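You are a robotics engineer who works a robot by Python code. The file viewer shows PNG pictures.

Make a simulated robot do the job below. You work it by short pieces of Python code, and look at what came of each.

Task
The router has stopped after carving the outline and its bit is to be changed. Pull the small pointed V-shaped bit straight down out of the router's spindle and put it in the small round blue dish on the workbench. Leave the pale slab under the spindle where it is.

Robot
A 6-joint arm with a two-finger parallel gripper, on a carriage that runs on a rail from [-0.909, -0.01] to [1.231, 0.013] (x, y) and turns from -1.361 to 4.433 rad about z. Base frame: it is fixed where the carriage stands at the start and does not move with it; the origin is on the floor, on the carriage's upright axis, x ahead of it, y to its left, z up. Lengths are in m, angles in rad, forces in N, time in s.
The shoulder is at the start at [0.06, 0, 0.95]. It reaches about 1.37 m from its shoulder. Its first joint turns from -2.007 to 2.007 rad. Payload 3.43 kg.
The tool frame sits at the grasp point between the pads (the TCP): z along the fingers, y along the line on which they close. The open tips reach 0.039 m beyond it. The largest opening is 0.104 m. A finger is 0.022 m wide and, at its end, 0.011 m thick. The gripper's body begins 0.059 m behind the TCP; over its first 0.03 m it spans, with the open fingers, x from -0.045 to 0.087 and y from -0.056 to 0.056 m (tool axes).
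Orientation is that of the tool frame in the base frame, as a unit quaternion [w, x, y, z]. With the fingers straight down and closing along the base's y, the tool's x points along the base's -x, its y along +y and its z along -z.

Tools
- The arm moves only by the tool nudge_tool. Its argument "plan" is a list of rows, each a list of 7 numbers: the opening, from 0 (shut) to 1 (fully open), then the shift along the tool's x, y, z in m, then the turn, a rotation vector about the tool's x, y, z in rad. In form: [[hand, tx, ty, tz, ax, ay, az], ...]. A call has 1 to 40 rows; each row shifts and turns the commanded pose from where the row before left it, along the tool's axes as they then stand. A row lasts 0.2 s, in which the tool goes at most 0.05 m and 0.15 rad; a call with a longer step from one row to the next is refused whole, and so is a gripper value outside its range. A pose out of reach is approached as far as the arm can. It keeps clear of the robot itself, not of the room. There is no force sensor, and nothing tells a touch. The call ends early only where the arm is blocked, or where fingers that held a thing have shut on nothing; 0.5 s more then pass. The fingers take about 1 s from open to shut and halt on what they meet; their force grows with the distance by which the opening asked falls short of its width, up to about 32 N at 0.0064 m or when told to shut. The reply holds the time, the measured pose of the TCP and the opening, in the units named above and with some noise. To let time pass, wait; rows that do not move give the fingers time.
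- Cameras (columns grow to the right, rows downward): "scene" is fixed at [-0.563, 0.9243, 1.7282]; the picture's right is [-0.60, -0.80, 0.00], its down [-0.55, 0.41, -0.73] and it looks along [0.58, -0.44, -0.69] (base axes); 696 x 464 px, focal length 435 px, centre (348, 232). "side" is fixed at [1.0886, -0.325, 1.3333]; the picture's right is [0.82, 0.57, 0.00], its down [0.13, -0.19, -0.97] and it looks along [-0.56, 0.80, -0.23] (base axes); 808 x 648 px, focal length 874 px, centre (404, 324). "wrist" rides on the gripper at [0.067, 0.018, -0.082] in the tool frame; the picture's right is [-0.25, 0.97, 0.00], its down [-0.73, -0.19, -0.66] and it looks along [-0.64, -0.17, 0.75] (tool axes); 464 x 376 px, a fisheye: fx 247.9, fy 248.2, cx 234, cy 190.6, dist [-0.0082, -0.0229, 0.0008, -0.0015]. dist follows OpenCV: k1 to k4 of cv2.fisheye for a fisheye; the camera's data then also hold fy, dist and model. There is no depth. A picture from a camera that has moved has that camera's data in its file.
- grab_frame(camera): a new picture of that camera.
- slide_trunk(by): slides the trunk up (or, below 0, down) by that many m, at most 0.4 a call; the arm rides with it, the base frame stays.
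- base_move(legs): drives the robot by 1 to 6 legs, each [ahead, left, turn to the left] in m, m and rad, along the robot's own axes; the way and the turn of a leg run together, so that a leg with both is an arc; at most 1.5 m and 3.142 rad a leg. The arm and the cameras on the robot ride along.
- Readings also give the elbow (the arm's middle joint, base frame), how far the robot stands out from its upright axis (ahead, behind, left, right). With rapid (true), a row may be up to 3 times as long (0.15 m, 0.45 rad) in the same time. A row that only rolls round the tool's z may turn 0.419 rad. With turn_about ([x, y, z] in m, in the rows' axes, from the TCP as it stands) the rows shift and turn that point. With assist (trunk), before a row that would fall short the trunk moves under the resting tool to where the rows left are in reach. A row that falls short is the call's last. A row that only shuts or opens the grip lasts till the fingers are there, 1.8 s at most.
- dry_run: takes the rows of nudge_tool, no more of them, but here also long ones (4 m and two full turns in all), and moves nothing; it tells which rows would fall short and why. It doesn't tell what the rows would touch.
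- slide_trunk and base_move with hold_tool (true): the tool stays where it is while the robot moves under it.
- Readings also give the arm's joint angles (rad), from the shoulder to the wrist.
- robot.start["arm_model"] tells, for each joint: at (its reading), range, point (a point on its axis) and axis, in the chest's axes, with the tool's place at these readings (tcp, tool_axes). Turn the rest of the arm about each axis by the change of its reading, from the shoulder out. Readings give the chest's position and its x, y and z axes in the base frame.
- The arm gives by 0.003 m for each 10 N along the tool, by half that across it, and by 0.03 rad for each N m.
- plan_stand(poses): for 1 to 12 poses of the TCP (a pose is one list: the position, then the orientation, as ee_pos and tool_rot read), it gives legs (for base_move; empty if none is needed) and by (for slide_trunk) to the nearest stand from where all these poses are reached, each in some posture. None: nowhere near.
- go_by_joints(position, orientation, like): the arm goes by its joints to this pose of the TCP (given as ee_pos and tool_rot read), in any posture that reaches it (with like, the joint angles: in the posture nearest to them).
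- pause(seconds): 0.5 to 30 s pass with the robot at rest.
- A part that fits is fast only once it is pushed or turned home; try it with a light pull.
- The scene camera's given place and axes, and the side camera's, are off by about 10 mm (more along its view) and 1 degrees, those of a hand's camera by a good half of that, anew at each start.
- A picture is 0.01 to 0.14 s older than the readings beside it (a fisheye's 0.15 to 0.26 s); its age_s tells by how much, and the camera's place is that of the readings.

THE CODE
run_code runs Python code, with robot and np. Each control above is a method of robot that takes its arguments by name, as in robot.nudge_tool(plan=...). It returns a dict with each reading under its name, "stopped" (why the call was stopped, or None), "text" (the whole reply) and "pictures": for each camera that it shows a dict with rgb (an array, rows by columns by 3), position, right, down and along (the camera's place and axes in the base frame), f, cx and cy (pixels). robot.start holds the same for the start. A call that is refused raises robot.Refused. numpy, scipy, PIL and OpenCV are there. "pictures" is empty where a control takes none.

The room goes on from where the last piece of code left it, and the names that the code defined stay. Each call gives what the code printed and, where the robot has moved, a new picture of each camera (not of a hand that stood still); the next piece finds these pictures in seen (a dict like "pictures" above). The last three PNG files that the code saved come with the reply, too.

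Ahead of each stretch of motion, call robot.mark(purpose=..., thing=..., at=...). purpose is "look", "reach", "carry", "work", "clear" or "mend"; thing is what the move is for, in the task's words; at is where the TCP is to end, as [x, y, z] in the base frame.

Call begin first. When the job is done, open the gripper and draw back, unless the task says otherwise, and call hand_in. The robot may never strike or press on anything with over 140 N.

Request:
begin()

```text
The code runs in /workdir/runs/start0.
clock: 0.0
ee_pos: [0.959, 0.231, 1.117]
tool_rot: [-0.001, 0.0, 1.0, 0.0]
gripper_width: 0.1039
joint angles: [-0.251, 0.702, 0.0, 1.22, 0.0, 1.22, 0.251]
elbow: [0.5256, 0.1191, 1.4486]
trunk travel left (down, up): [-0.565, 0.425]
robot x, y, heading: [0.0036, 0.001, -0.004]
stands out: [1.463, 1.14, 0.354, 0.247]
chest position: [-0.0001, -0.0001, 0.9492]
chest axes: [[1.0, 0.0, 0.0], [0.0, 1.0, 0.0], [0.0, 0.0, 1.0]]
at 0 s; pictures: scene, wrist, side
```

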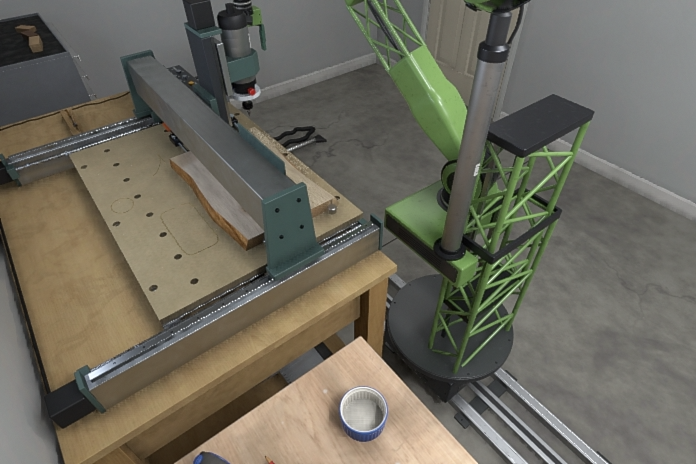

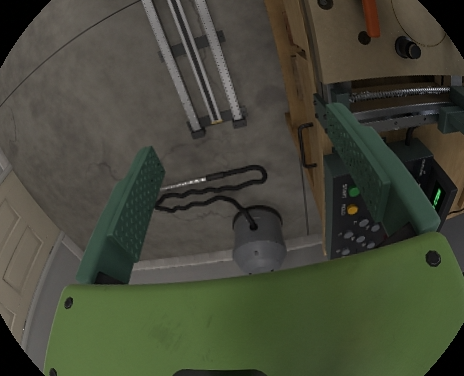

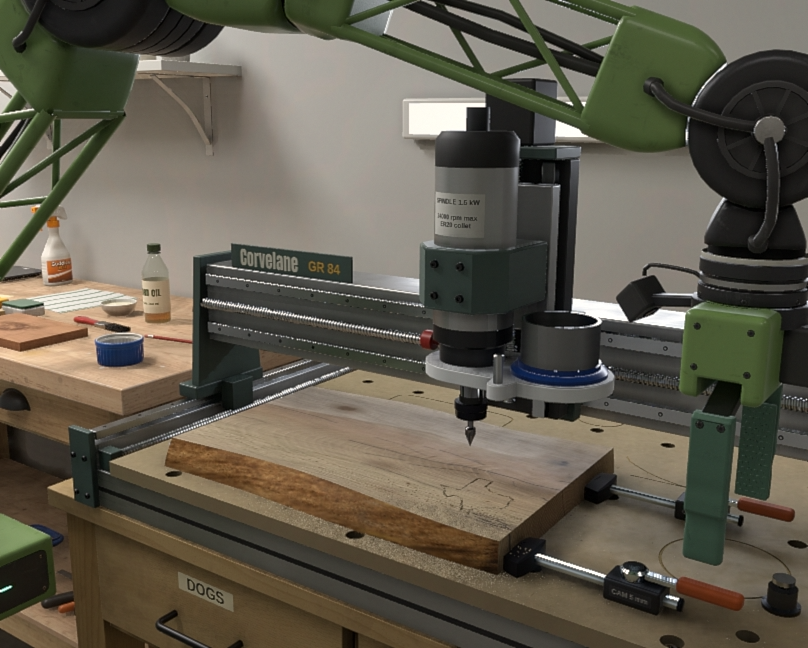

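```python
from PIL import Image
import json
s=robot.start
for k,v in s.items():
    if k not in('pictures',): print(k,v)
for c,p in s['pictures'].items():
    print(c,{k:v for k,v in p.items() if k!='rgb'})
def crop(p,box,k,name):
    im=Image.fromarray(np.asarray(p['rgb']).astype(np.uint8)).crop(box)
    im=im.resize((im.width*k,im.height*k),Image.BICUBIC); im.save(name)
P=s['pictures']
crop(P['side'],(400,300,640,520),5,'a.png')
crop(P['scene'],(180,20,340,180),6,'b.png')
crop(P['scene'],(0,0,696,464),2,'c.png')
```

```text
stopped None
text clock: 0.0
ee_pos: [0.959, 0.231, 1.117]
tool_rot: [-0.001, 0.0, 1.0, 0.0]
gripper_width: 0.1039
joint angles: [-0.251, 0.702, 0.0, 1.22, 0.0, 1.22, 0.251]
elbow: [0.5256, 0.1191, 1.4486]
trunk travel left (down, up): [-0.565, 0.425]
robot x, y, heading: [0.0036, 0.001, -0.004]
stands out: [1.463, 1.14, 0.354, 0.247]
chest position: [-0.0001, -0.0001, 0.9492]
chest axes: [[1.0, 0.0, 0.0], [0.0, 1.0, 0.0], [0.0, 0.0, 1.0]]
clock 0.0
ee_pos [0.959, 0.231, 1.117]
tool_rot [-0.001, 0.0, 1.0, 0.0]
gripper_width 0.1039
joint angles [-0.251, 0.702, 0.0, 1.22, 0.0, 1.22, 0.251]
elbow [0.5256, 0.1191, 1.4486]
trunk travel left (down, up) [-0.565, 0.425]
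robot x, y, heading [0.0036, 0.001, -0.004]
stands out [1.463, 1.14, 0.354, 0.247]
chest position [-0.0001, -0.0001, 0.9492]
chest axes [[1.0, 0.0, 0.0], [0.0, 1.0, 0.0], [0.0, 0.0, 1.0]]
arm_model {'at': [-0.25185, 0.70162, 0.0, 1.22033, 0.0, 1.21964, 0.25185], 'range': [[-1.95477, 1.95477], [-0.31416, 2.70526], [0.0, 0.0], [0.03491, 2.56563], [-2.86234, 2.86234], [-2.00713, 2.00713], [-3.00197, 3.00197]], 'point': [[0.06, 0.0, -0.1], [0.06, 0.0, 0.0], [0.1894, 0.0333, 0.1581], [0.5256, 0.1198, 0.4971], [0.675, 0.1582, 0.49], [0.9594, 0.2314, 0.3824], [0.9594, 0.2314, 0.3124]], 'axis': [[0.0, 0.0, -1.0], [-0.2491, 0.9685, 0.0], [0.0, 0.0, 0.0], [-0.2491, 0.9685, 0.0], [0.9094, 0.2339, -0.3439], [-0.2492, 0.9685, 0.0], [0.0001, 0.0, -1.0]], 'slides': [False, False, False, False, False, False, False], 'tcp': [0.9594, 0.2314, 0.1679], 'tool_axes': [[-1.0, 0.0, -0.0001], [0.0, 1.0, 0.0], [0.0001, 0.0, -1.0]]}
scene {'position': array([-0.563 ,  0.9243,  1.7282]), 'right': array([-0.5998, -0.8001,  0.    ]), 'down': array([-0.5498,  0.4122, -0.7265]), 'along': array([ 0.5813, -0.4358, -0.6872]), 'f': 435.4, 'cx': 348.0, 'cy': 232.0, 'age_s': 0.105}
wrist {'position': array([0.8929, 0.2489, 1.2   ]), 'right': array([2.535e-01, 9.673e-01, 1.000e-04]), 'down': array([ 0.7294, -0.1913,  0.6568]), 'along': array([ 0.6353, -0.1664, -0.7541]), 'f': 247.9, 'cx': 234.0, 'cy': 190.6, 'fy': 248.2, 'dist': array([-0.0082, -0.0229,  0.0008, -0.0015]), 'model': 'fisheye', 'age_s': 0.227}
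side {'position': array([ 1.0886, -0.325 ,  1.3333]), 'right': array([0.8181, 0.575 , 0.    ]), 'down': array([ 0.1342, -0.1909, -0.9724]), 'along': array([-0.5591,  0.7956, -0.2333]), 'f': 874.1, 'cx': 404.0, 'cy': 324.0, 'age_s': 0.106}
at 0 s; pictures: a.png, b.png, c.png
```

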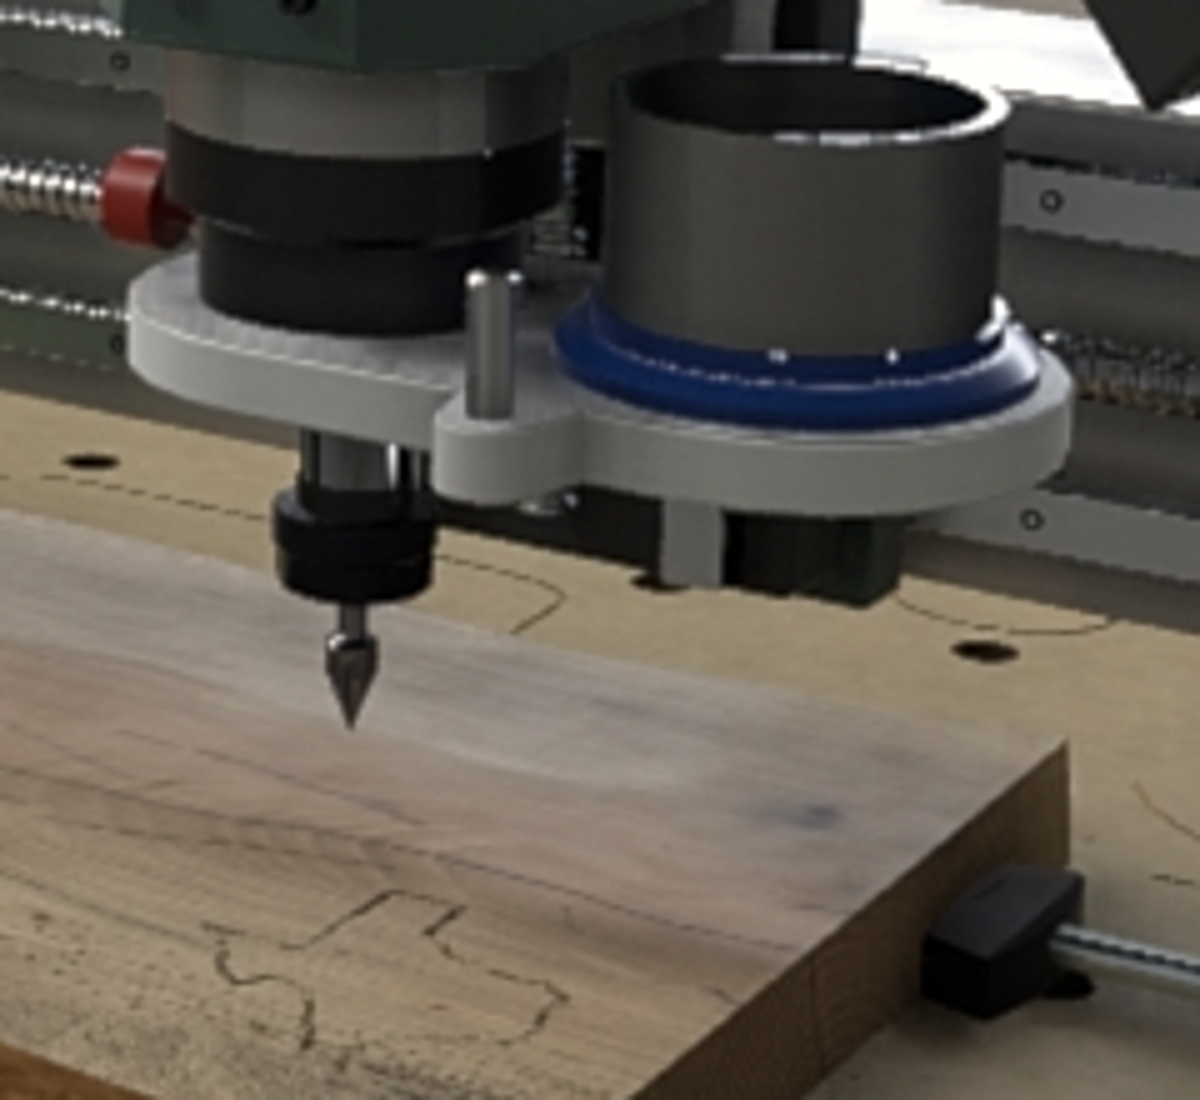

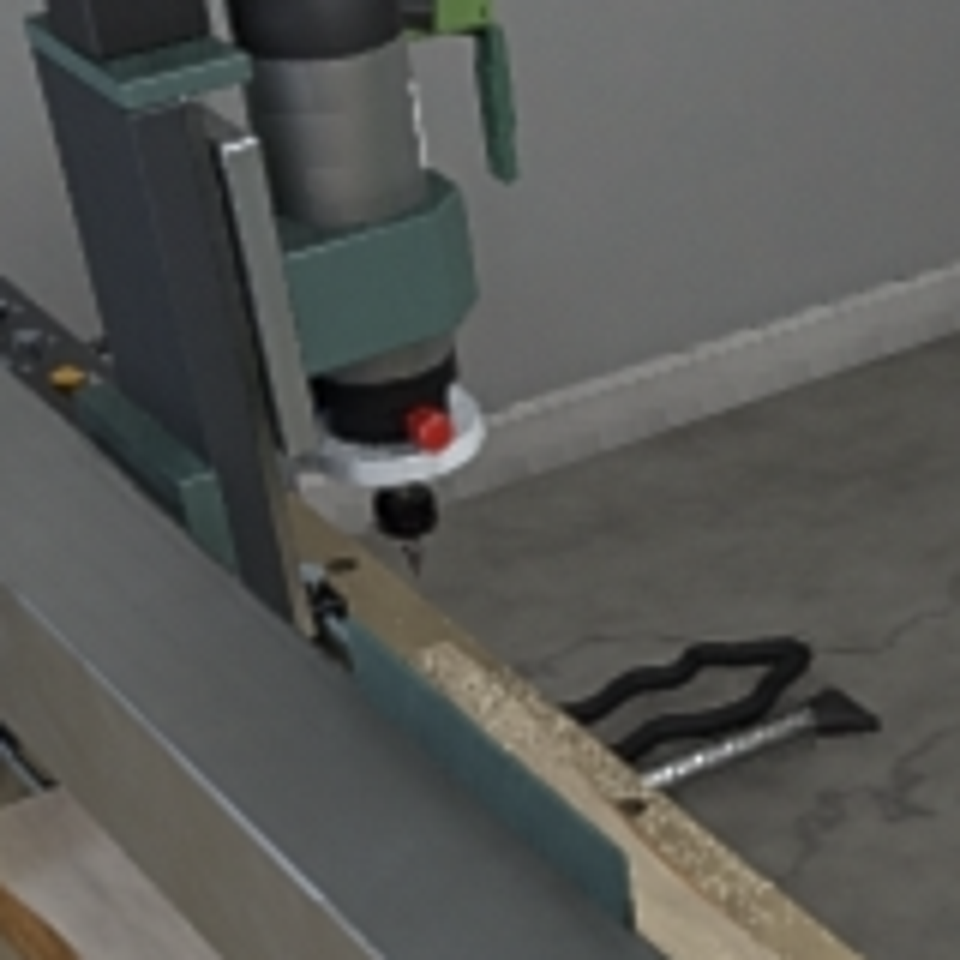

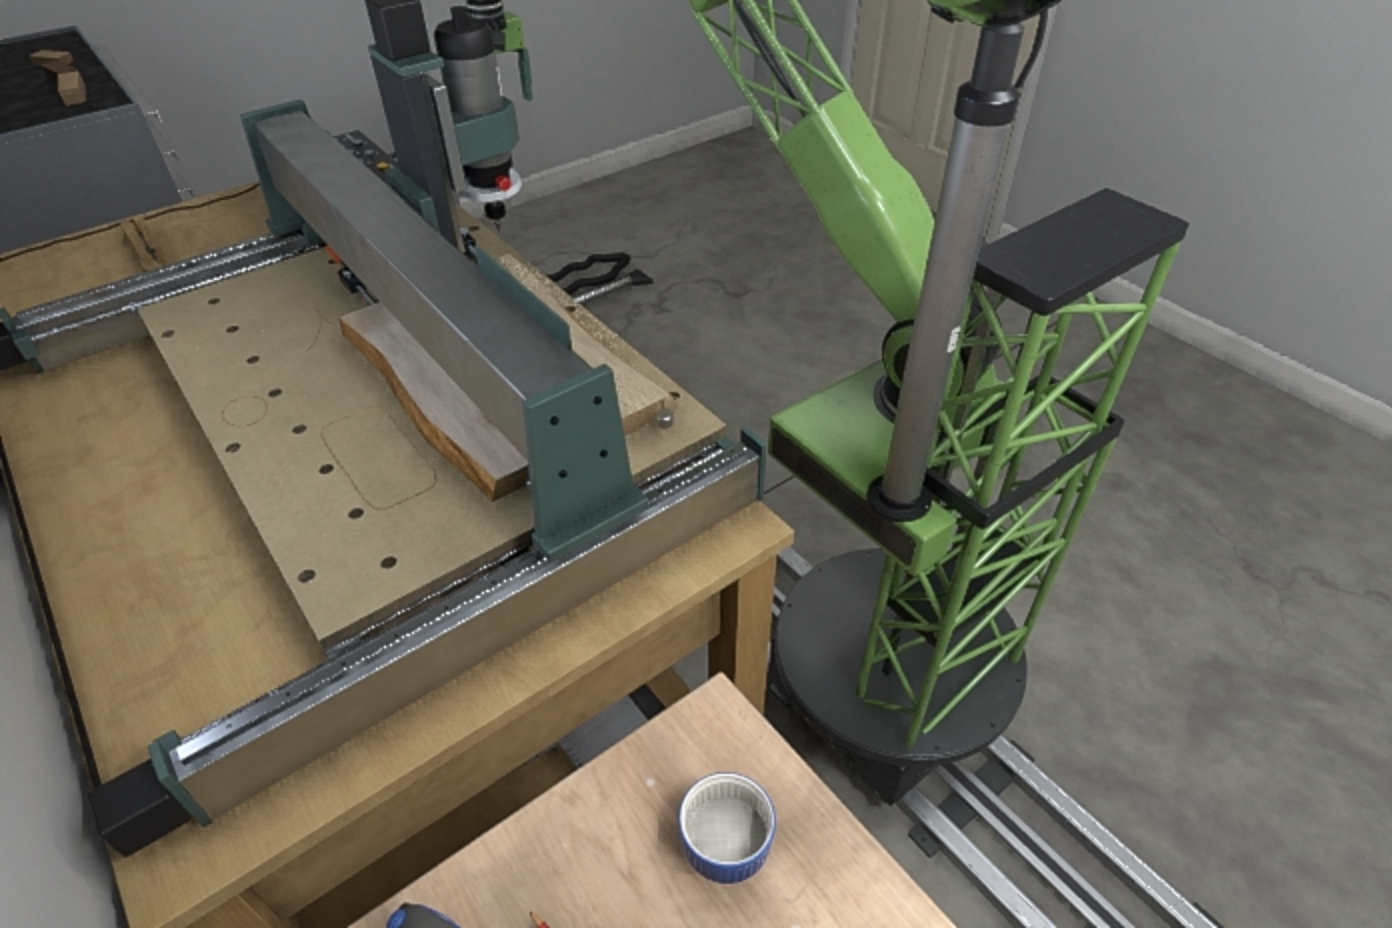

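```python
import cv2
from scipy.spatial.transform import Rotation as Rot
def ray(p,u,v):
    if p.get('model')=='fisheye':
        K=np.array([[p['f'],0,p['cx']],[0,p['fy'],p['cy']],[0,0,1.]])
        x,y=cv2.fisheye.undistortPoints(np.array([[[u,v]]],float),K,np.array(p['dist'],float))[0,0]
    else:
        x,y=(u-p['cx'])/p['f'],(v-p['cy'])/p['f']
    d=x*np.array(p['right'])+y*np.array(p['down'])+np.array(p['along'])
    return np.array(p['position']),d/np.linalg.norm(d)
def tri(*rs):
    A=np.zeros((3,3));b=np.zeros(3)
    for o,d in rs:
        M=np.eye(3)-np.outer(d,d);A+=M;b+=M@o
    X=np.linalg.solve(A,b)
    return X.round(4),[round(float(np.linalg.norm(np.cross(X-o,d))),4) for o,d in rs]
def proj(p,X):
    d=np.array(X)-p['position']; c=np.array([d@p['right'],d@p['down'],d@p['along']])
    if p.get('model')=='fisheye':
        r=np.hypot(c[0],c[1]); th=np.arctan2(r,c[2]); k=p['dist']
        td=th*(1+k[0]*th**2+k[1]*th**4+k[2]*th**6+k[3]*th**8)
        return np.array([p['cx']+p['f']*td*c[0]/r,p['cy']+p['fy']*td*c[1]/r])
    return np.array([p['cx']+p['f']*c[0]/c[2],p['cy']+p['f']*c[1]/c[2]])
def onz(p,u,v,z):
    o,d=ray(p,u,v); return (o+d*(z-o[2])/d[2]).round(4)
sc,sd=P['scene'],P['side']
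print('tip',tri(ray(sd,470.3,446),ray(sc,180+418/6,20+578/6)))
print('nut',tri(ray(sd,471,409),ray(sc,180+406/6,20+510/6)))
print('red',tri(ray(sd,426,339.5),ray(sc,180+432/6,20+430/6)))
print('dish rim',tri(ray(sd,119.5,339),ray(sc,363.5,409)))
print('finger',tri(ray(sd,704,562),ray(sc,180+506/6,20+182/6)))
for y in(-0.0575,0.0575):
    X=np.array([0.959,0.231+y,1.117-0.039]); print(proj(sd,X),proj(sc,X))
crop(sd,(0,230,280,520),4,'a.png')
crop(sd,(600,250,808,648),3,'b.png')
crop(sd,(140,360,660,648),3,'c.png')
```

```text
tip (array([0.6723, 0.3953, 1.0132]), [0.0084, 0.0084])
nut (array([0.6725, 0.3954, 1.0529]), [0.0088, 0.0088])
red (array([0.6194, 0.3954, 1.1176]), [0.0103, 0.0103])
dish rim (array([-0.2838,  0.6812,  0.917 ]), [0.0023, 0.0023])
finger (array([0.9693, 0.1653, 1.0834]), [0.0101, 0.0101])
[702.64647009 548.37995468] [266.05696162  55.10930805]
[751.79087941 484.32964015] [238.59984874  62.42856678]
at 0 s; pictures: a.png, b.png, c.png
```

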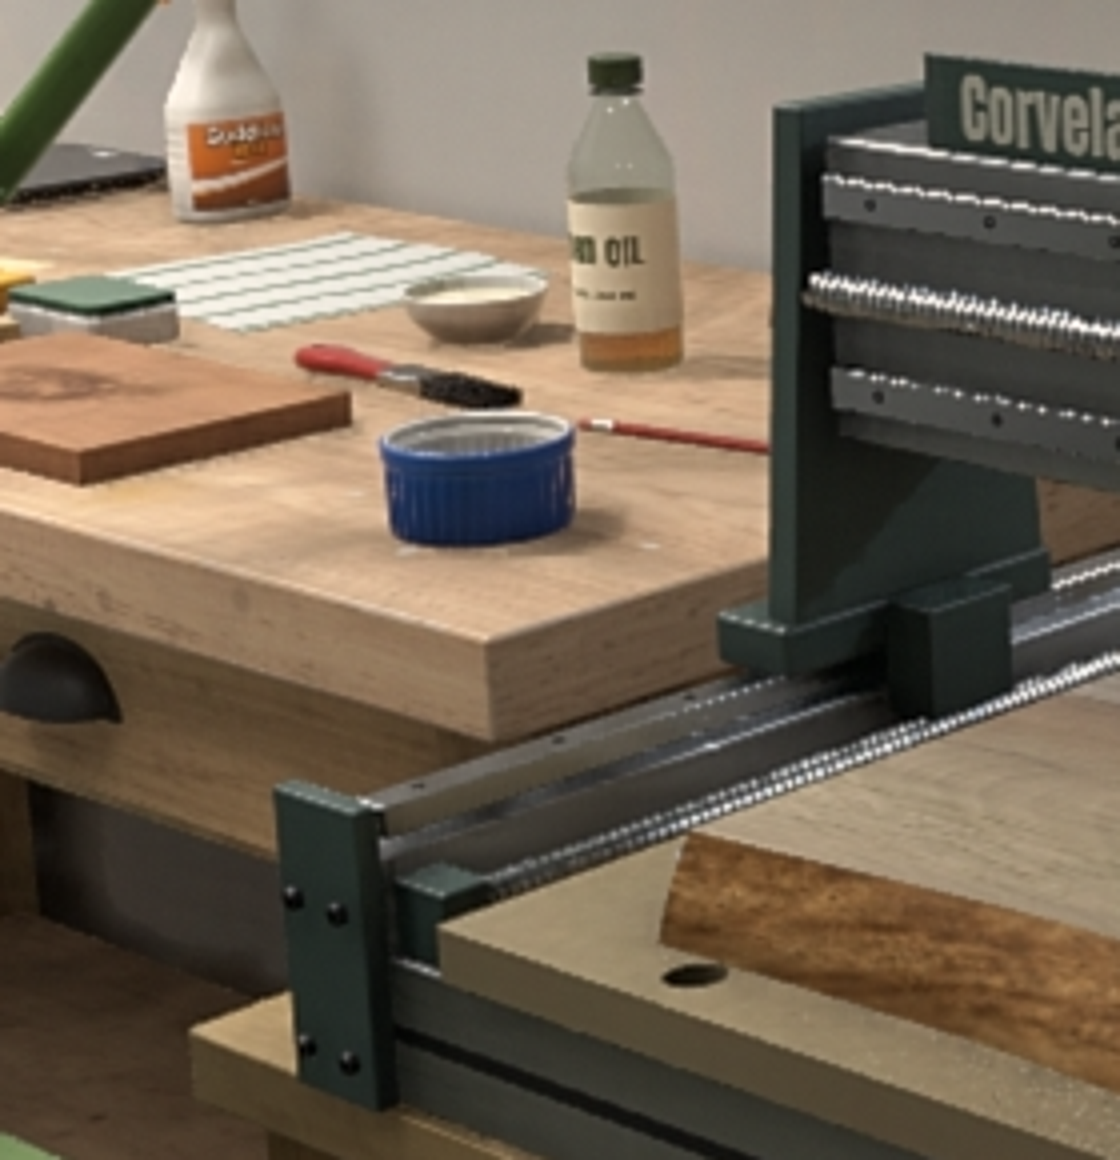

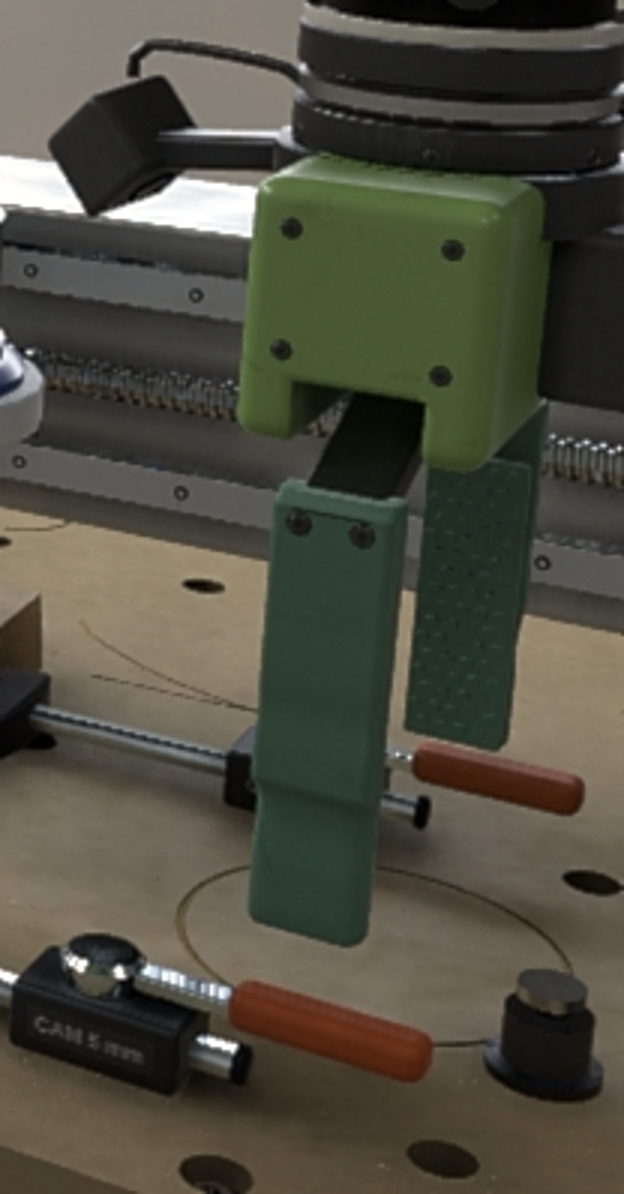

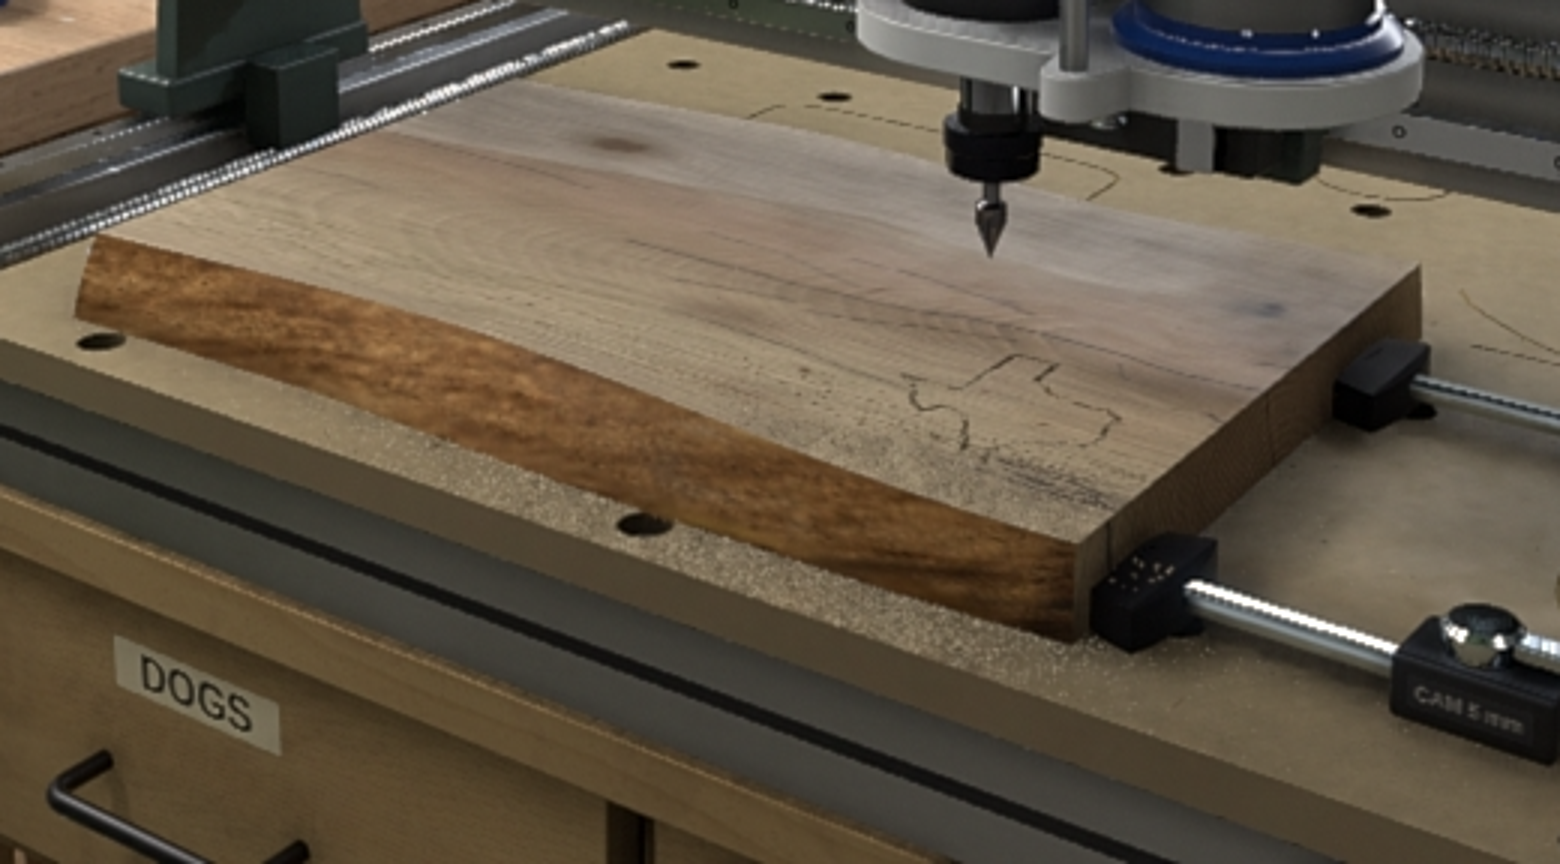

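```python
def avg(cam,n=4):
    ps=[robot.grab_frame(camera=cam)['pictures'][cam] for _ in range(n)]
    p=dict(ps[-1]); p['rgb']=np.mean([np.asarray(q['rgb'],float) for q in ps],0)
    for k in('position','right','down','along'): p[k]=np.mean([q[k] for q in ps],0)
    return p
from PIL import ImageDraw
def gcrop(p,box,k,name,step=10,pts=()):
    im=Image.fromarray(np.clip(np.asarray(p['rgb']),0,255).astype(np.uint8)).crop(box)
    im=im.resize((im.width*k,im.height*k),Image.BICUBIC); d=ImageDraw.Draw(im)
    for x in range((box[0]//step+1)*step,box[2],step):
        d.line([((x-box[0])*k,0),((x-box[0])*k,8)],fill=(255,255,0)); d.text(((x-box[0])*k+2,8),str(x),fill=(255,255,0))
    for y in range((box[1]//step+1)*step,box[3],step):
        d.line([(0,(y-box[1])*k),(8,(y-box[1])*k)],fill=(255,255,0)); d.text((10,(y-box[1])*k-4),str(y),fill=(255,255,0))
    for u,v in pts:
        x,y=(u-box[0])*k,(v-box[1])*k; d.ellipse([x-3,y-3,x+3,y+3],outline=(255,0,255))
    im.save(name)
sc0,sd0,w0=avg('scene'),avg('side'),avg('wrist')
gcrop(sc0,(230,160,410,350),7,'a.png')
gcrop(sc0,(60,90,270,340),5,'b.png')
gcrop(w0,(0,0,464,376),3,'c.png',20)
```

```text
at 0 s; pictures: a.png, b.png, c.png
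```

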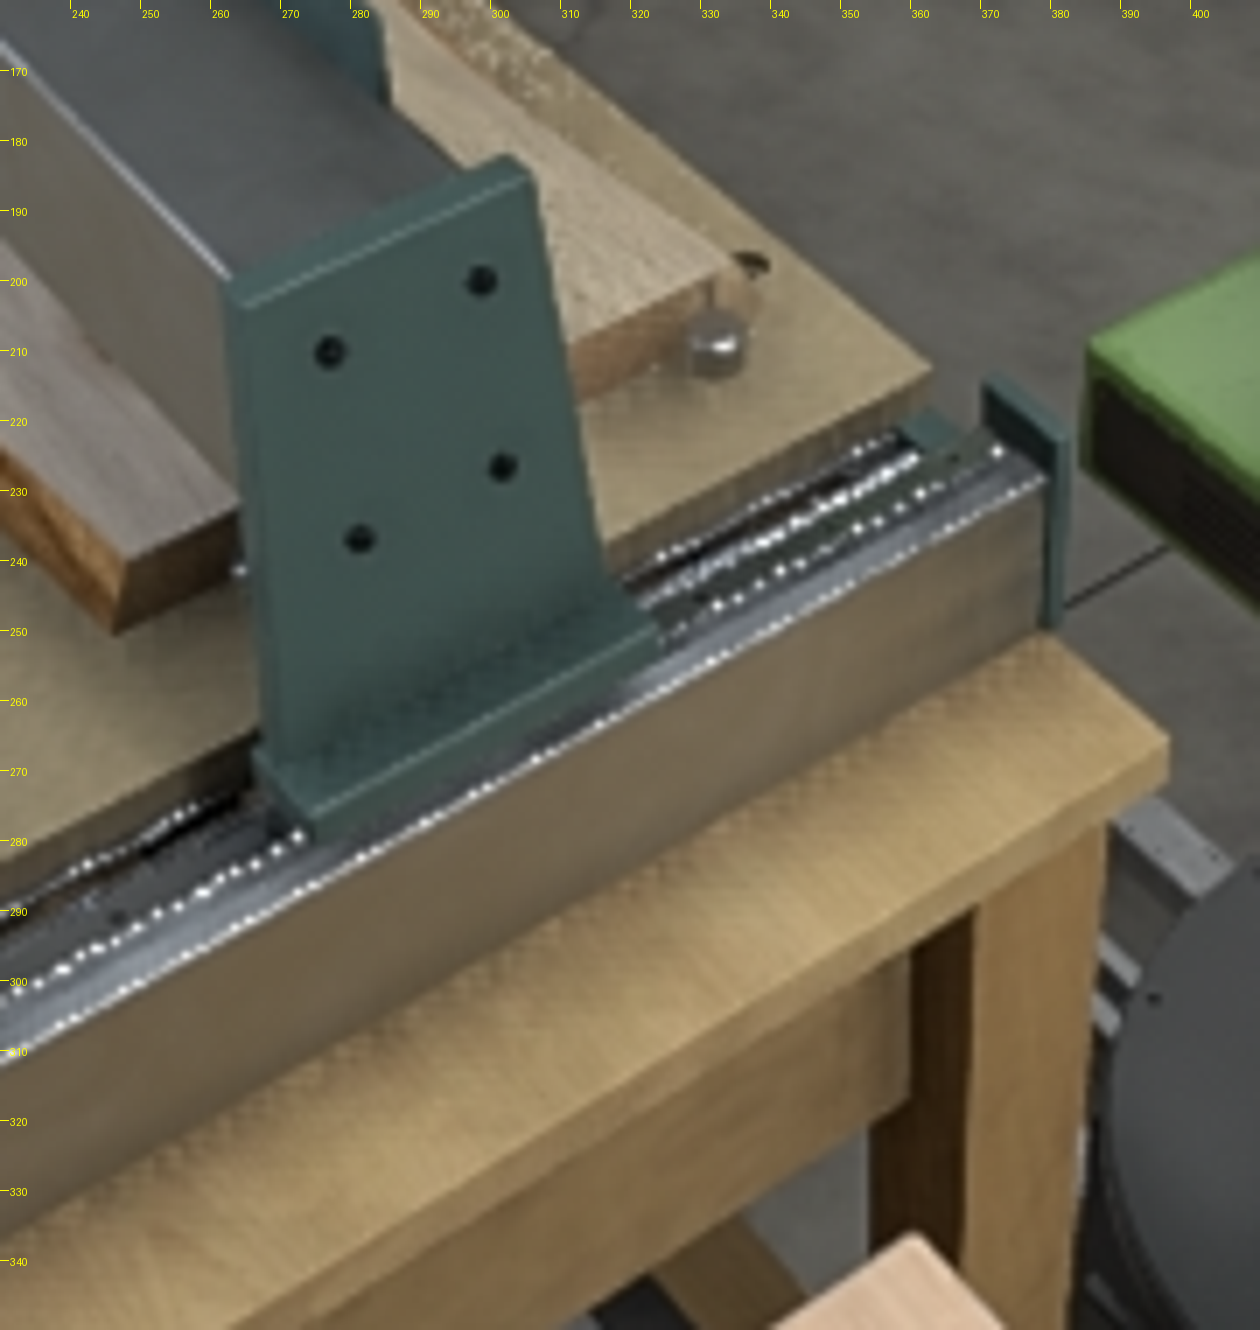

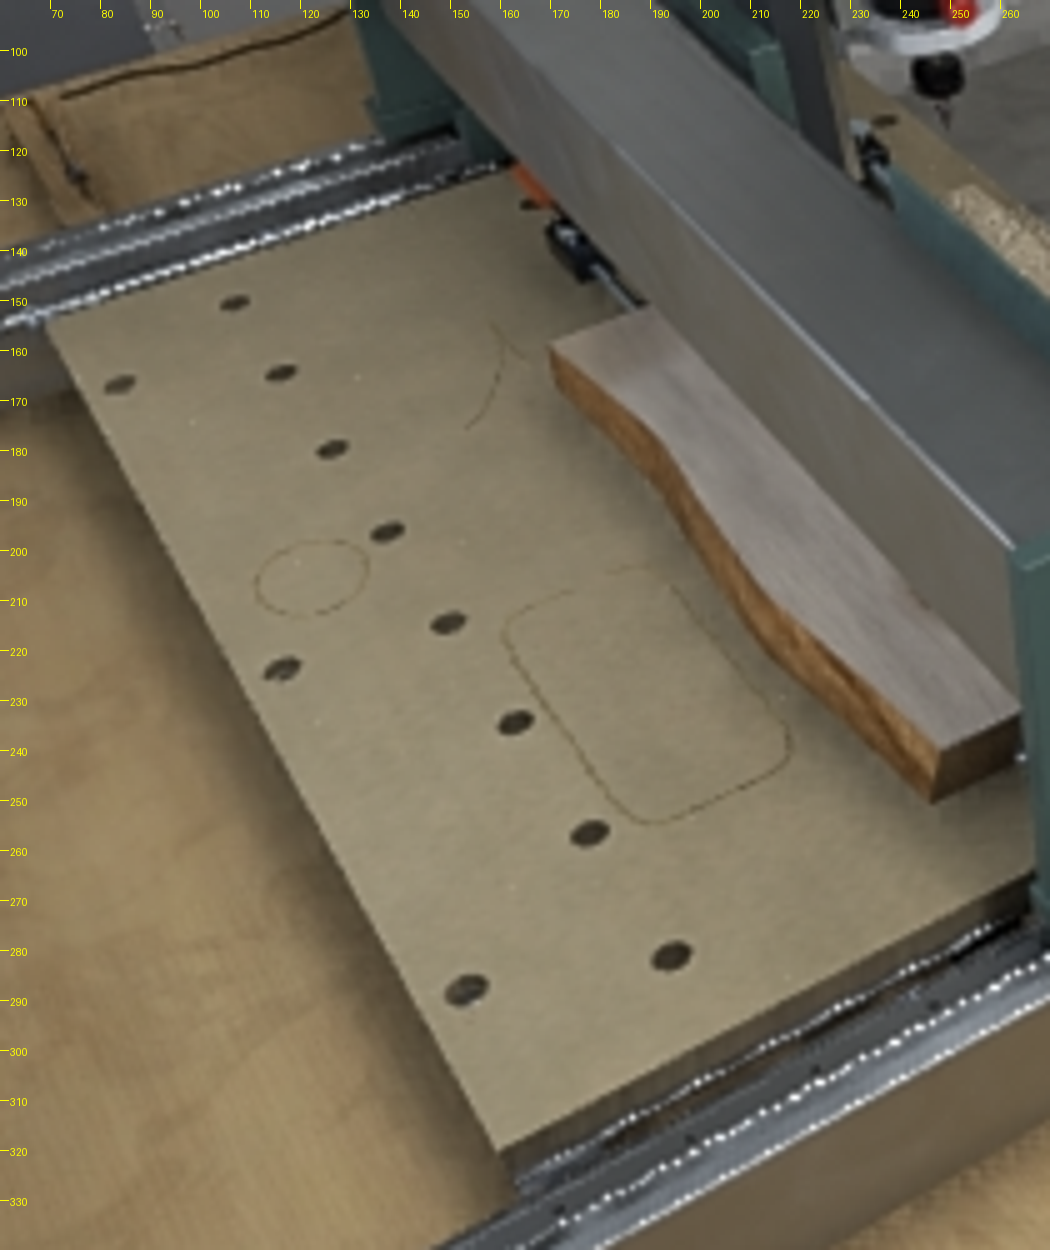

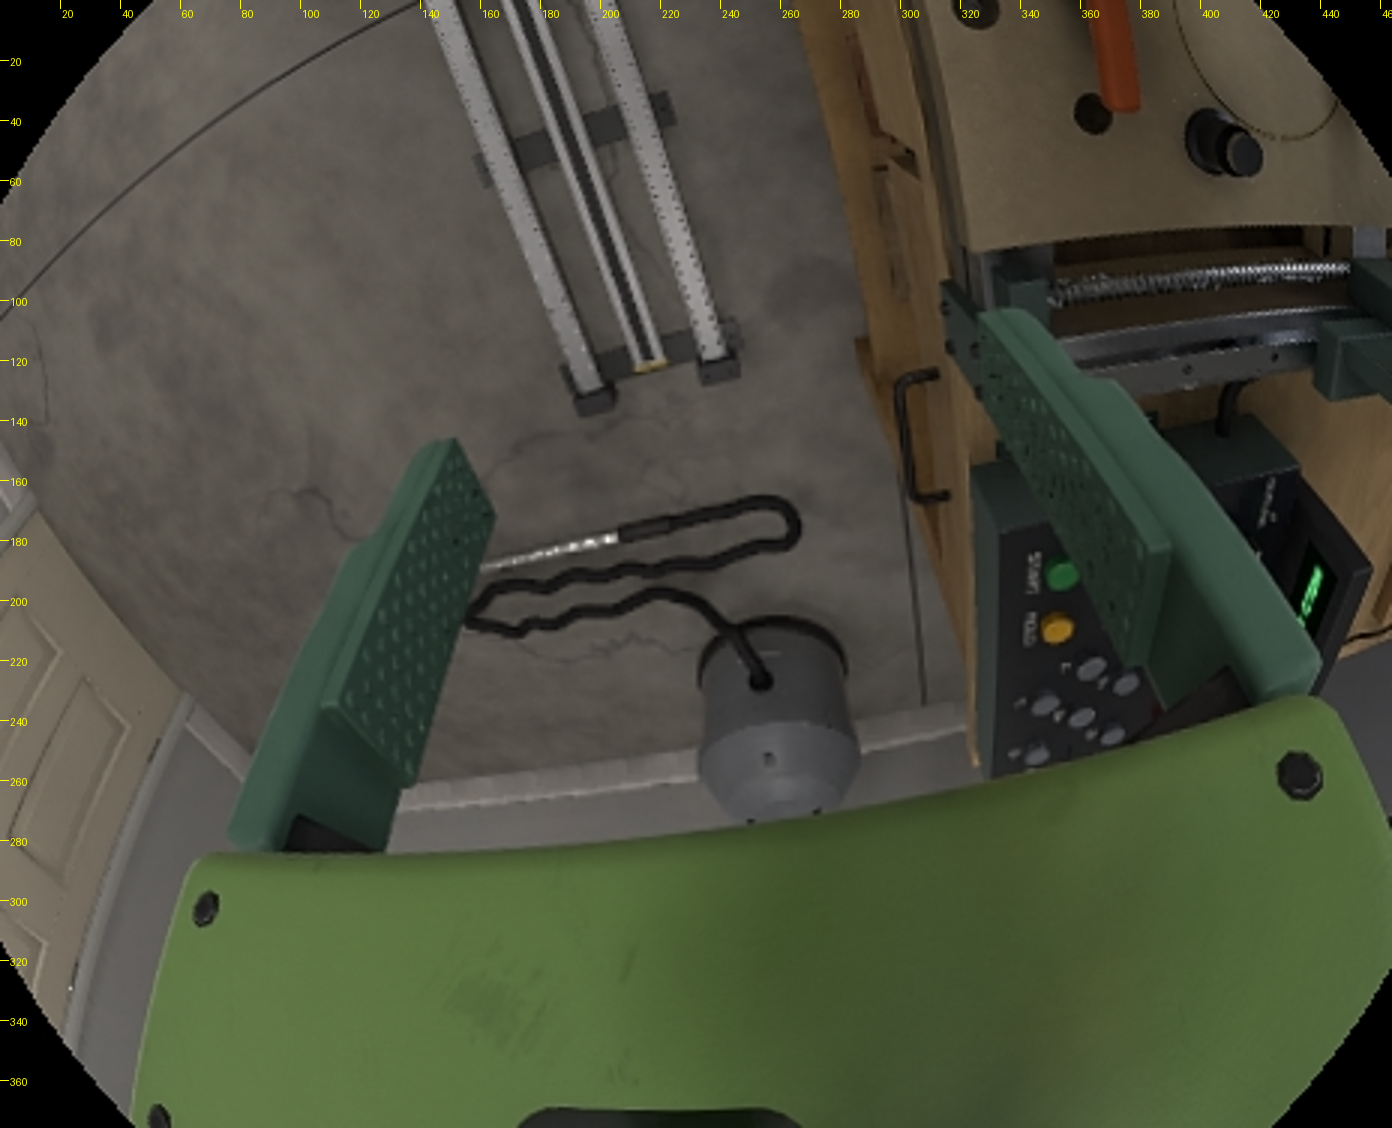

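```python
gcrop(sd0,(640,380,808,648),5,'a.png')
gcrop(sd0,(30,240,280,520),5,'b.png')
gcrop(sd0,(290,350,690,590),4,'c.png')
```

```text
at 0 s; pictures: a.png, b.png, c.png
```

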